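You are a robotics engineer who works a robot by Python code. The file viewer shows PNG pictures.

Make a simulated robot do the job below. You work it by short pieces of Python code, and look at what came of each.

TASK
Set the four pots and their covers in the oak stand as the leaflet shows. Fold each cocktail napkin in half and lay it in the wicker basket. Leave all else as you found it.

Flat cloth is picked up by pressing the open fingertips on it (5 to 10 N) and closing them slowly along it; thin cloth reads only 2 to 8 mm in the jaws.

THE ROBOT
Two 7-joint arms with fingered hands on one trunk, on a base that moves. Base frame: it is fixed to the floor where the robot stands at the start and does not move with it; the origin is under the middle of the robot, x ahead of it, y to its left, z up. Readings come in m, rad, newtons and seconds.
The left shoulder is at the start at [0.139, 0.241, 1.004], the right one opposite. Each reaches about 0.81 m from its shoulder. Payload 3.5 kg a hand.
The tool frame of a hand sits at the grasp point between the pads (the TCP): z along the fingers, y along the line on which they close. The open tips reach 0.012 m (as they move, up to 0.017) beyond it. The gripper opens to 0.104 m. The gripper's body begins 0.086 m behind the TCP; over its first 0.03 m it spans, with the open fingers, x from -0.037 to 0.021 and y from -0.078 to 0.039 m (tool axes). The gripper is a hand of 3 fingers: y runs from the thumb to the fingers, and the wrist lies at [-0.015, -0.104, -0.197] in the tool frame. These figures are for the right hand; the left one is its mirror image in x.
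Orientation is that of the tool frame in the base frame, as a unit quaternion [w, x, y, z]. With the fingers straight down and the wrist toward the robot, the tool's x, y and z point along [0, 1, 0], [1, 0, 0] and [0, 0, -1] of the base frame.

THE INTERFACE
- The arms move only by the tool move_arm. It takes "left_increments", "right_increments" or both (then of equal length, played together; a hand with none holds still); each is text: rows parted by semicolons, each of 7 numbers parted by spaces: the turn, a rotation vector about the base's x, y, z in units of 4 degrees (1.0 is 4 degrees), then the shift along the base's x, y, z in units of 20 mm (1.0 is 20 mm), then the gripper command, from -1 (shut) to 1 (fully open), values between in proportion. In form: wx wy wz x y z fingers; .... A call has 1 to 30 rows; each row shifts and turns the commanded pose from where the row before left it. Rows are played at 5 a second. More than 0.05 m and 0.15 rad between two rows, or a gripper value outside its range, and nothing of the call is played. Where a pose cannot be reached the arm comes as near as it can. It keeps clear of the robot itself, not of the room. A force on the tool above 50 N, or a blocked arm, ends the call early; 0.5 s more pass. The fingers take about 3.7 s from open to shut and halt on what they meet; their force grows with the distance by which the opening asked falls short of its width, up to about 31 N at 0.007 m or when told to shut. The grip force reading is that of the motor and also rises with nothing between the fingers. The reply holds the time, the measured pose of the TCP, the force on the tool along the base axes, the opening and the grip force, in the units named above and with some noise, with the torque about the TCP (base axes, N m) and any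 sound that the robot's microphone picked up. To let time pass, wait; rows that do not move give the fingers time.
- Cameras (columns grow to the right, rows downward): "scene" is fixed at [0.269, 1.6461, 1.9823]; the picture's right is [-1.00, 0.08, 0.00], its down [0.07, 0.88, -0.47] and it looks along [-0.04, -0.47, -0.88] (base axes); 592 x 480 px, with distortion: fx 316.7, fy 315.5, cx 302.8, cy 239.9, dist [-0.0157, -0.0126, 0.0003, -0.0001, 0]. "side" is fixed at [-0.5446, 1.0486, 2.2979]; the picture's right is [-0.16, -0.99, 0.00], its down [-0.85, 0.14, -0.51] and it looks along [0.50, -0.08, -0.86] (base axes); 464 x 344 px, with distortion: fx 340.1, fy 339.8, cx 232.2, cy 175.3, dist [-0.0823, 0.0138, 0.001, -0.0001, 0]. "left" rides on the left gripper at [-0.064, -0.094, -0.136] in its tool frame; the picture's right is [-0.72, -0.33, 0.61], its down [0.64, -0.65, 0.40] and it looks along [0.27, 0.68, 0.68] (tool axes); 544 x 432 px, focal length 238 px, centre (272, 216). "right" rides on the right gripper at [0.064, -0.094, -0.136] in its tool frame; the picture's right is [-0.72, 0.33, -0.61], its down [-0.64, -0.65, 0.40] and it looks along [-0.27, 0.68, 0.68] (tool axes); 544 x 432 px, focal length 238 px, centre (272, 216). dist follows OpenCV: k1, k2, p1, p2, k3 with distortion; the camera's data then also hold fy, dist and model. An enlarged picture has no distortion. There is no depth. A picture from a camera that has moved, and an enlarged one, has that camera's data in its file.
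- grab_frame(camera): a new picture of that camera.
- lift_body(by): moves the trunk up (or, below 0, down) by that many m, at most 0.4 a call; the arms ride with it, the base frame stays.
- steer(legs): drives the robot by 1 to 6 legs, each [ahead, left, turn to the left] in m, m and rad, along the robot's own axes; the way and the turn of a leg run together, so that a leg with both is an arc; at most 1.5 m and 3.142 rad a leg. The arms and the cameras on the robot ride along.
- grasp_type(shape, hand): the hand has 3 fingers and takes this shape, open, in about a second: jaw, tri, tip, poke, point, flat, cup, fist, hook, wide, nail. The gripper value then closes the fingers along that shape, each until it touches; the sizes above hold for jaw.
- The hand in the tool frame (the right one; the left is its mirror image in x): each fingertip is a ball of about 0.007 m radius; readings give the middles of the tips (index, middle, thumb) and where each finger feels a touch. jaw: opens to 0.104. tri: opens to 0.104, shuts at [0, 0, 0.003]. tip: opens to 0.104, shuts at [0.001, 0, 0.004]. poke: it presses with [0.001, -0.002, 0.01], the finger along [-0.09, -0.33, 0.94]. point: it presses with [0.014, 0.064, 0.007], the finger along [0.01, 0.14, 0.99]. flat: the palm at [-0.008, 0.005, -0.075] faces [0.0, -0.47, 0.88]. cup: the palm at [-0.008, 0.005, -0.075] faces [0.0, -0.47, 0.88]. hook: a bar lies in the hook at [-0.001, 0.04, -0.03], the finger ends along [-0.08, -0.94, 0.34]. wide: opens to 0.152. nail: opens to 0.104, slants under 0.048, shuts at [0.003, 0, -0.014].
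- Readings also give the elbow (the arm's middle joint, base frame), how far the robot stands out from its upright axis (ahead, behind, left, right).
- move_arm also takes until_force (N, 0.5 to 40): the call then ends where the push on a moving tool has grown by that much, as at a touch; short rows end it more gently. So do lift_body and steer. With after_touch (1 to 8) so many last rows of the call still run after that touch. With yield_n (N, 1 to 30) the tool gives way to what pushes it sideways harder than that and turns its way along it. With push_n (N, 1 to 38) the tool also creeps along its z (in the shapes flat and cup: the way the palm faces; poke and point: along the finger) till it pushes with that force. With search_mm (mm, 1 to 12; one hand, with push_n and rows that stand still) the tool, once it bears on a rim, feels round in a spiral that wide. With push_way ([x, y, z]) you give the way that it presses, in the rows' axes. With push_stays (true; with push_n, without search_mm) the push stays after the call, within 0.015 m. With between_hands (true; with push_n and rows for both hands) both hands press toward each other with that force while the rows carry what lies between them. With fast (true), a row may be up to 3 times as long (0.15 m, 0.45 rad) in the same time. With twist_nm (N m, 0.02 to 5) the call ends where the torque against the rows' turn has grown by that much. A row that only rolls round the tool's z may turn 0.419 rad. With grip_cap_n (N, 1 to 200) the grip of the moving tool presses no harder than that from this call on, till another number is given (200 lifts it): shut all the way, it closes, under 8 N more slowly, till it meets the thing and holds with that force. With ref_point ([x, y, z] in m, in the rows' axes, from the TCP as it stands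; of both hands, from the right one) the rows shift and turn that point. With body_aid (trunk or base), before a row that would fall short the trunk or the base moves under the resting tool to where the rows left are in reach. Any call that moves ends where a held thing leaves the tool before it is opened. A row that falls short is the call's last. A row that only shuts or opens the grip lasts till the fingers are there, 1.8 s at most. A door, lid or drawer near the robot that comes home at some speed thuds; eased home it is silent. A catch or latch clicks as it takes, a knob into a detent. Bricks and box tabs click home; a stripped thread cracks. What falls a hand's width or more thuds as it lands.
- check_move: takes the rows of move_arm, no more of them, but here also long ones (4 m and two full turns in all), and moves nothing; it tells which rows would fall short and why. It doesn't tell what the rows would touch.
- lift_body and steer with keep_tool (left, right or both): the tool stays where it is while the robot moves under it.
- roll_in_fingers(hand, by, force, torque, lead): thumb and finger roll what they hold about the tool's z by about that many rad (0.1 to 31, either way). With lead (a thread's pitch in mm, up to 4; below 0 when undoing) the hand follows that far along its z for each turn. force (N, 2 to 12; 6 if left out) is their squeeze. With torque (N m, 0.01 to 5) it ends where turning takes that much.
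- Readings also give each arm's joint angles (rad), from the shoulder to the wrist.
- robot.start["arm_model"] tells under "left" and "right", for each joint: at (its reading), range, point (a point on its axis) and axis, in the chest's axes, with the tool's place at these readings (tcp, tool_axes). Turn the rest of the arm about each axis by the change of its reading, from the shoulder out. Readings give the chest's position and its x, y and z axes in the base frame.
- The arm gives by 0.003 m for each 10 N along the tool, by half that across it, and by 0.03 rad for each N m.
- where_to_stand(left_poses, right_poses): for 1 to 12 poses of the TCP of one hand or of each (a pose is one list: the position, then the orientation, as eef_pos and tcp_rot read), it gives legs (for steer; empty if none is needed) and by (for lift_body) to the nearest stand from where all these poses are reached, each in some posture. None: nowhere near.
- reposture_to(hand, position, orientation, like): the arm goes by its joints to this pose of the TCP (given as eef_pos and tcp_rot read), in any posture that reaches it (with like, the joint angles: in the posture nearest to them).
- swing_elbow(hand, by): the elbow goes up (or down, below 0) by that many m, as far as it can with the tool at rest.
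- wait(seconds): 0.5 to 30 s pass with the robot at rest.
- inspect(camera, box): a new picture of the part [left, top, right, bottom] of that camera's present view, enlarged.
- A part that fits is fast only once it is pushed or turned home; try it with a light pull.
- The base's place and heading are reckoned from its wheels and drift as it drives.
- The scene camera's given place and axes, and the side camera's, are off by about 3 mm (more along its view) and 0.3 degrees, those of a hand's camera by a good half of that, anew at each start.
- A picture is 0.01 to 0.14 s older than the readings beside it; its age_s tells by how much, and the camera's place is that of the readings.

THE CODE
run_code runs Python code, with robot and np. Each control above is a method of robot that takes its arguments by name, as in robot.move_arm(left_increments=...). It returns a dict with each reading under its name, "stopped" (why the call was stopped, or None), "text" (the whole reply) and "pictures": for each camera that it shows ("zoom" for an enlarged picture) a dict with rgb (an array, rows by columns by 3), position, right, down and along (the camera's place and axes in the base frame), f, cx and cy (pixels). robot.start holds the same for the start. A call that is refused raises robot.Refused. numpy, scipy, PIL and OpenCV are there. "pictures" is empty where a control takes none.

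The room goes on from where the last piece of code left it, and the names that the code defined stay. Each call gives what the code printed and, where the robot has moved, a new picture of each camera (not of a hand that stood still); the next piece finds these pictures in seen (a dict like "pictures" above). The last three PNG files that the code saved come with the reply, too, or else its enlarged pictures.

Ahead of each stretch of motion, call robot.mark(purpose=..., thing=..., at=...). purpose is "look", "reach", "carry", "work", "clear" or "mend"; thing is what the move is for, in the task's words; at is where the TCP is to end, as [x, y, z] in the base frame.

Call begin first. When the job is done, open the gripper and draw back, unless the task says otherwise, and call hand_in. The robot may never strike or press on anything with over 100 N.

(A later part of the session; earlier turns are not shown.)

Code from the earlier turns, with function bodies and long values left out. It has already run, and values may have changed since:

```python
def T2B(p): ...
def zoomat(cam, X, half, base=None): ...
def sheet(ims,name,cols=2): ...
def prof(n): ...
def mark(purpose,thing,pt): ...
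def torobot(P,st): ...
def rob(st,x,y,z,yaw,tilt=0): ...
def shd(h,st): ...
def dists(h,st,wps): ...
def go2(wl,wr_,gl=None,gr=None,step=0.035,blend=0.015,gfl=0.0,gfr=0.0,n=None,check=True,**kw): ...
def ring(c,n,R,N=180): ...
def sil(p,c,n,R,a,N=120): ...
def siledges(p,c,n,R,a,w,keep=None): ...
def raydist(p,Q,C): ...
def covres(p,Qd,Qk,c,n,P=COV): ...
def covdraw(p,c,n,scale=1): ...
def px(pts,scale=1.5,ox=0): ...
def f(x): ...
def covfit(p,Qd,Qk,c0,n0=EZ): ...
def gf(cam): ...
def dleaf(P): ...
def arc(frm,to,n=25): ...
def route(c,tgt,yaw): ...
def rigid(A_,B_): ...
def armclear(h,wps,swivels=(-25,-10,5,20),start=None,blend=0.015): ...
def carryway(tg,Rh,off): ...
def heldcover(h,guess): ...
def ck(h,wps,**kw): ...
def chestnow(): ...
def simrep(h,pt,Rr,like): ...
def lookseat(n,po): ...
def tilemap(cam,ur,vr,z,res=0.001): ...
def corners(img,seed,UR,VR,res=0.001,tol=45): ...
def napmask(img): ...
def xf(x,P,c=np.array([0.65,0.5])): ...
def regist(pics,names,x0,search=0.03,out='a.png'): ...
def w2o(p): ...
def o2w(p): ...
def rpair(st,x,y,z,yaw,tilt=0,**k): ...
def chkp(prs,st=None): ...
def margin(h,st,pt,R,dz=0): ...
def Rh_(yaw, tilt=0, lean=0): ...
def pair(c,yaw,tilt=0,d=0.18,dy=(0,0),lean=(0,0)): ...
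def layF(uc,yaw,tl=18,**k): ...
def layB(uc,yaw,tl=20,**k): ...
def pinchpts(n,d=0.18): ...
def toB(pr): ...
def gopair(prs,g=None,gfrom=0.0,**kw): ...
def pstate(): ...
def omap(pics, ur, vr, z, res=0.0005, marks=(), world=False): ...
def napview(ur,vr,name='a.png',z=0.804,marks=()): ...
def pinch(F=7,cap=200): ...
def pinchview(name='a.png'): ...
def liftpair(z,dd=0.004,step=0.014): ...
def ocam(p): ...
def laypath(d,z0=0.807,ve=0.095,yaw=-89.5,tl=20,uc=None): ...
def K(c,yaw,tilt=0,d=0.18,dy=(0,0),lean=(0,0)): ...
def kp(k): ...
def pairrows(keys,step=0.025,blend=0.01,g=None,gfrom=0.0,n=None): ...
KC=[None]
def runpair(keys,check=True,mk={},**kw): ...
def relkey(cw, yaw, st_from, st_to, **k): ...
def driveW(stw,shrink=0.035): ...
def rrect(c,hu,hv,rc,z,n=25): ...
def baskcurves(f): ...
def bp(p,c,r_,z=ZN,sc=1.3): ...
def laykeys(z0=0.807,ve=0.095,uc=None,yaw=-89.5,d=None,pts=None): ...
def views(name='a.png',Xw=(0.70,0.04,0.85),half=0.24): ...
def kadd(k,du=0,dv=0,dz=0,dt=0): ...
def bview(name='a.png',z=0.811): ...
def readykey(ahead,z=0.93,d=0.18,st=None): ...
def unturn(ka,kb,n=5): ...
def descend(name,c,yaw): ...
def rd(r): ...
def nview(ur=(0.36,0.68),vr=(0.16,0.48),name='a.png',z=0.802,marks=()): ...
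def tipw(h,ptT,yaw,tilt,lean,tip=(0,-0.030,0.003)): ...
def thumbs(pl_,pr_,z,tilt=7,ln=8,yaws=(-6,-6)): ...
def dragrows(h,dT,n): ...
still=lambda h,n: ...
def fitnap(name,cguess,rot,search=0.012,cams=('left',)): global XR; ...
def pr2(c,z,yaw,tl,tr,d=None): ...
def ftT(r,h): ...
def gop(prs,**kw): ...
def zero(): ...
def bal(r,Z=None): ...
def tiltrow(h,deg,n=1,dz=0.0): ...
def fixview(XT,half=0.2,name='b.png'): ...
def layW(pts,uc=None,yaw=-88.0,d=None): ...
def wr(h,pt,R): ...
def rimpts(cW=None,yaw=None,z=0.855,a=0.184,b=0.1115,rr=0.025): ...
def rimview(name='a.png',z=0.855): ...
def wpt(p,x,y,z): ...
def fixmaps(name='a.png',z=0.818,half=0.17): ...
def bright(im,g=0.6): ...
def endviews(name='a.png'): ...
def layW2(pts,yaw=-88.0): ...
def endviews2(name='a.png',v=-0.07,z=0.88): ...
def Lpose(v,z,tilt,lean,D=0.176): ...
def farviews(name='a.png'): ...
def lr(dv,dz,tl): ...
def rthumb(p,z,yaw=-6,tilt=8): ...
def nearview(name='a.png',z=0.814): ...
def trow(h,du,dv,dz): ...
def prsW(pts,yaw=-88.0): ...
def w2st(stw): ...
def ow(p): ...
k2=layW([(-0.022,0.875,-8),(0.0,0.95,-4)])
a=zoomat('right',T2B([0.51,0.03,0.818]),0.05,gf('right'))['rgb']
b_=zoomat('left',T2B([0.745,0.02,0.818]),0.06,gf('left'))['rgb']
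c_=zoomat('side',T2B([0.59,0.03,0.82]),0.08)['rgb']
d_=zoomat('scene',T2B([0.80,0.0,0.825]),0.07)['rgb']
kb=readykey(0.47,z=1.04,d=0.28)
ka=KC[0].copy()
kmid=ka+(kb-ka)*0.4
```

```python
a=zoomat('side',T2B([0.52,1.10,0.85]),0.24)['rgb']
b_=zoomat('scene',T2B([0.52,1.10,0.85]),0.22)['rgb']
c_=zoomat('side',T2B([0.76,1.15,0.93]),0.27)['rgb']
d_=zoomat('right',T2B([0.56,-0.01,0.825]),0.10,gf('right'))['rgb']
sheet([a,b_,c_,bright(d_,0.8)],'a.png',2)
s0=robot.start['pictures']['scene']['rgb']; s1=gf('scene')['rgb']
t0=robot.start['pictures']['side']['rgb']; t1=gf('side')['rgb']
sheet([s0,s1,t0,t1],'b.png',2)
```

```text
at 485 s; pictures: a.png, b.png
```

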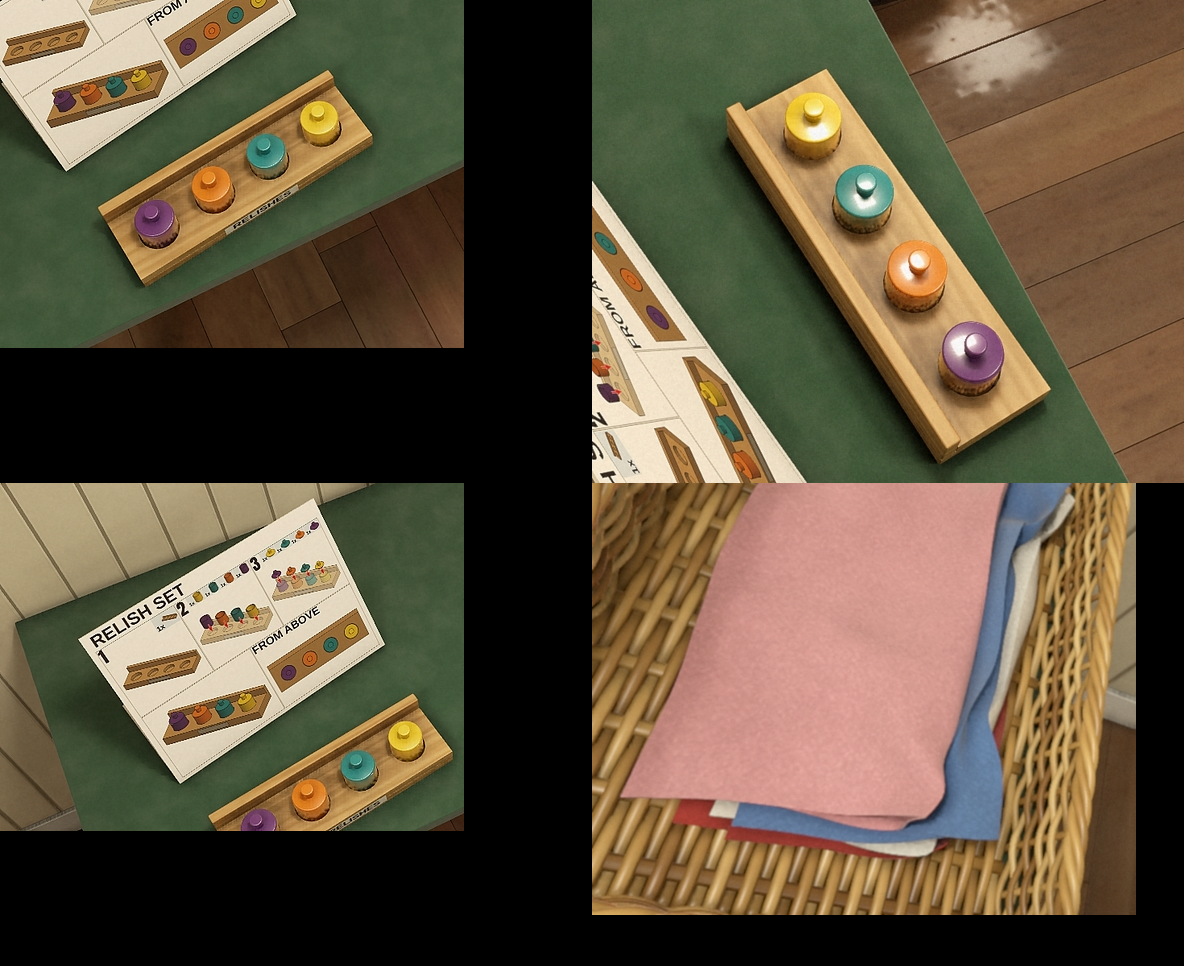

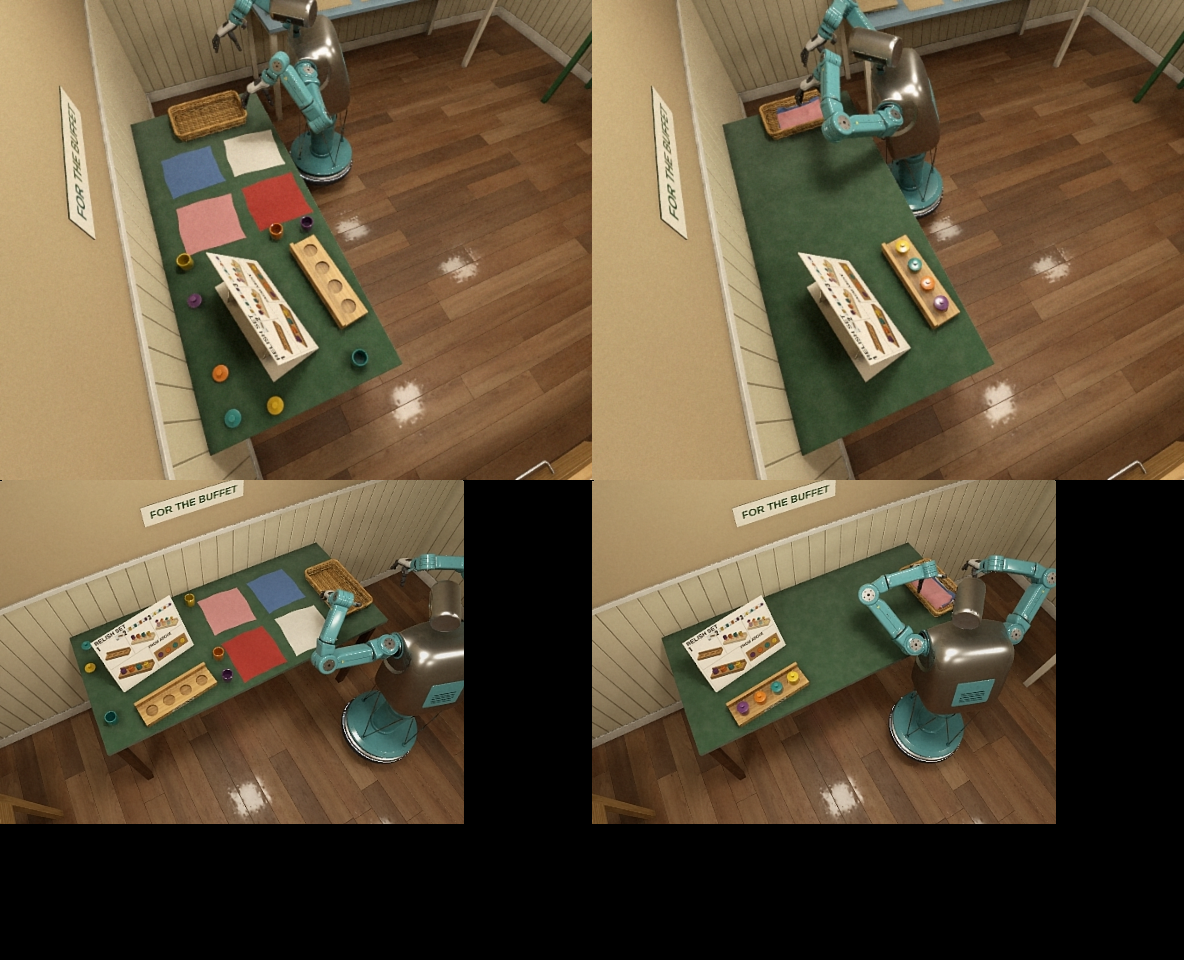

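Request:
hand_in()

```text
Handed in.
```

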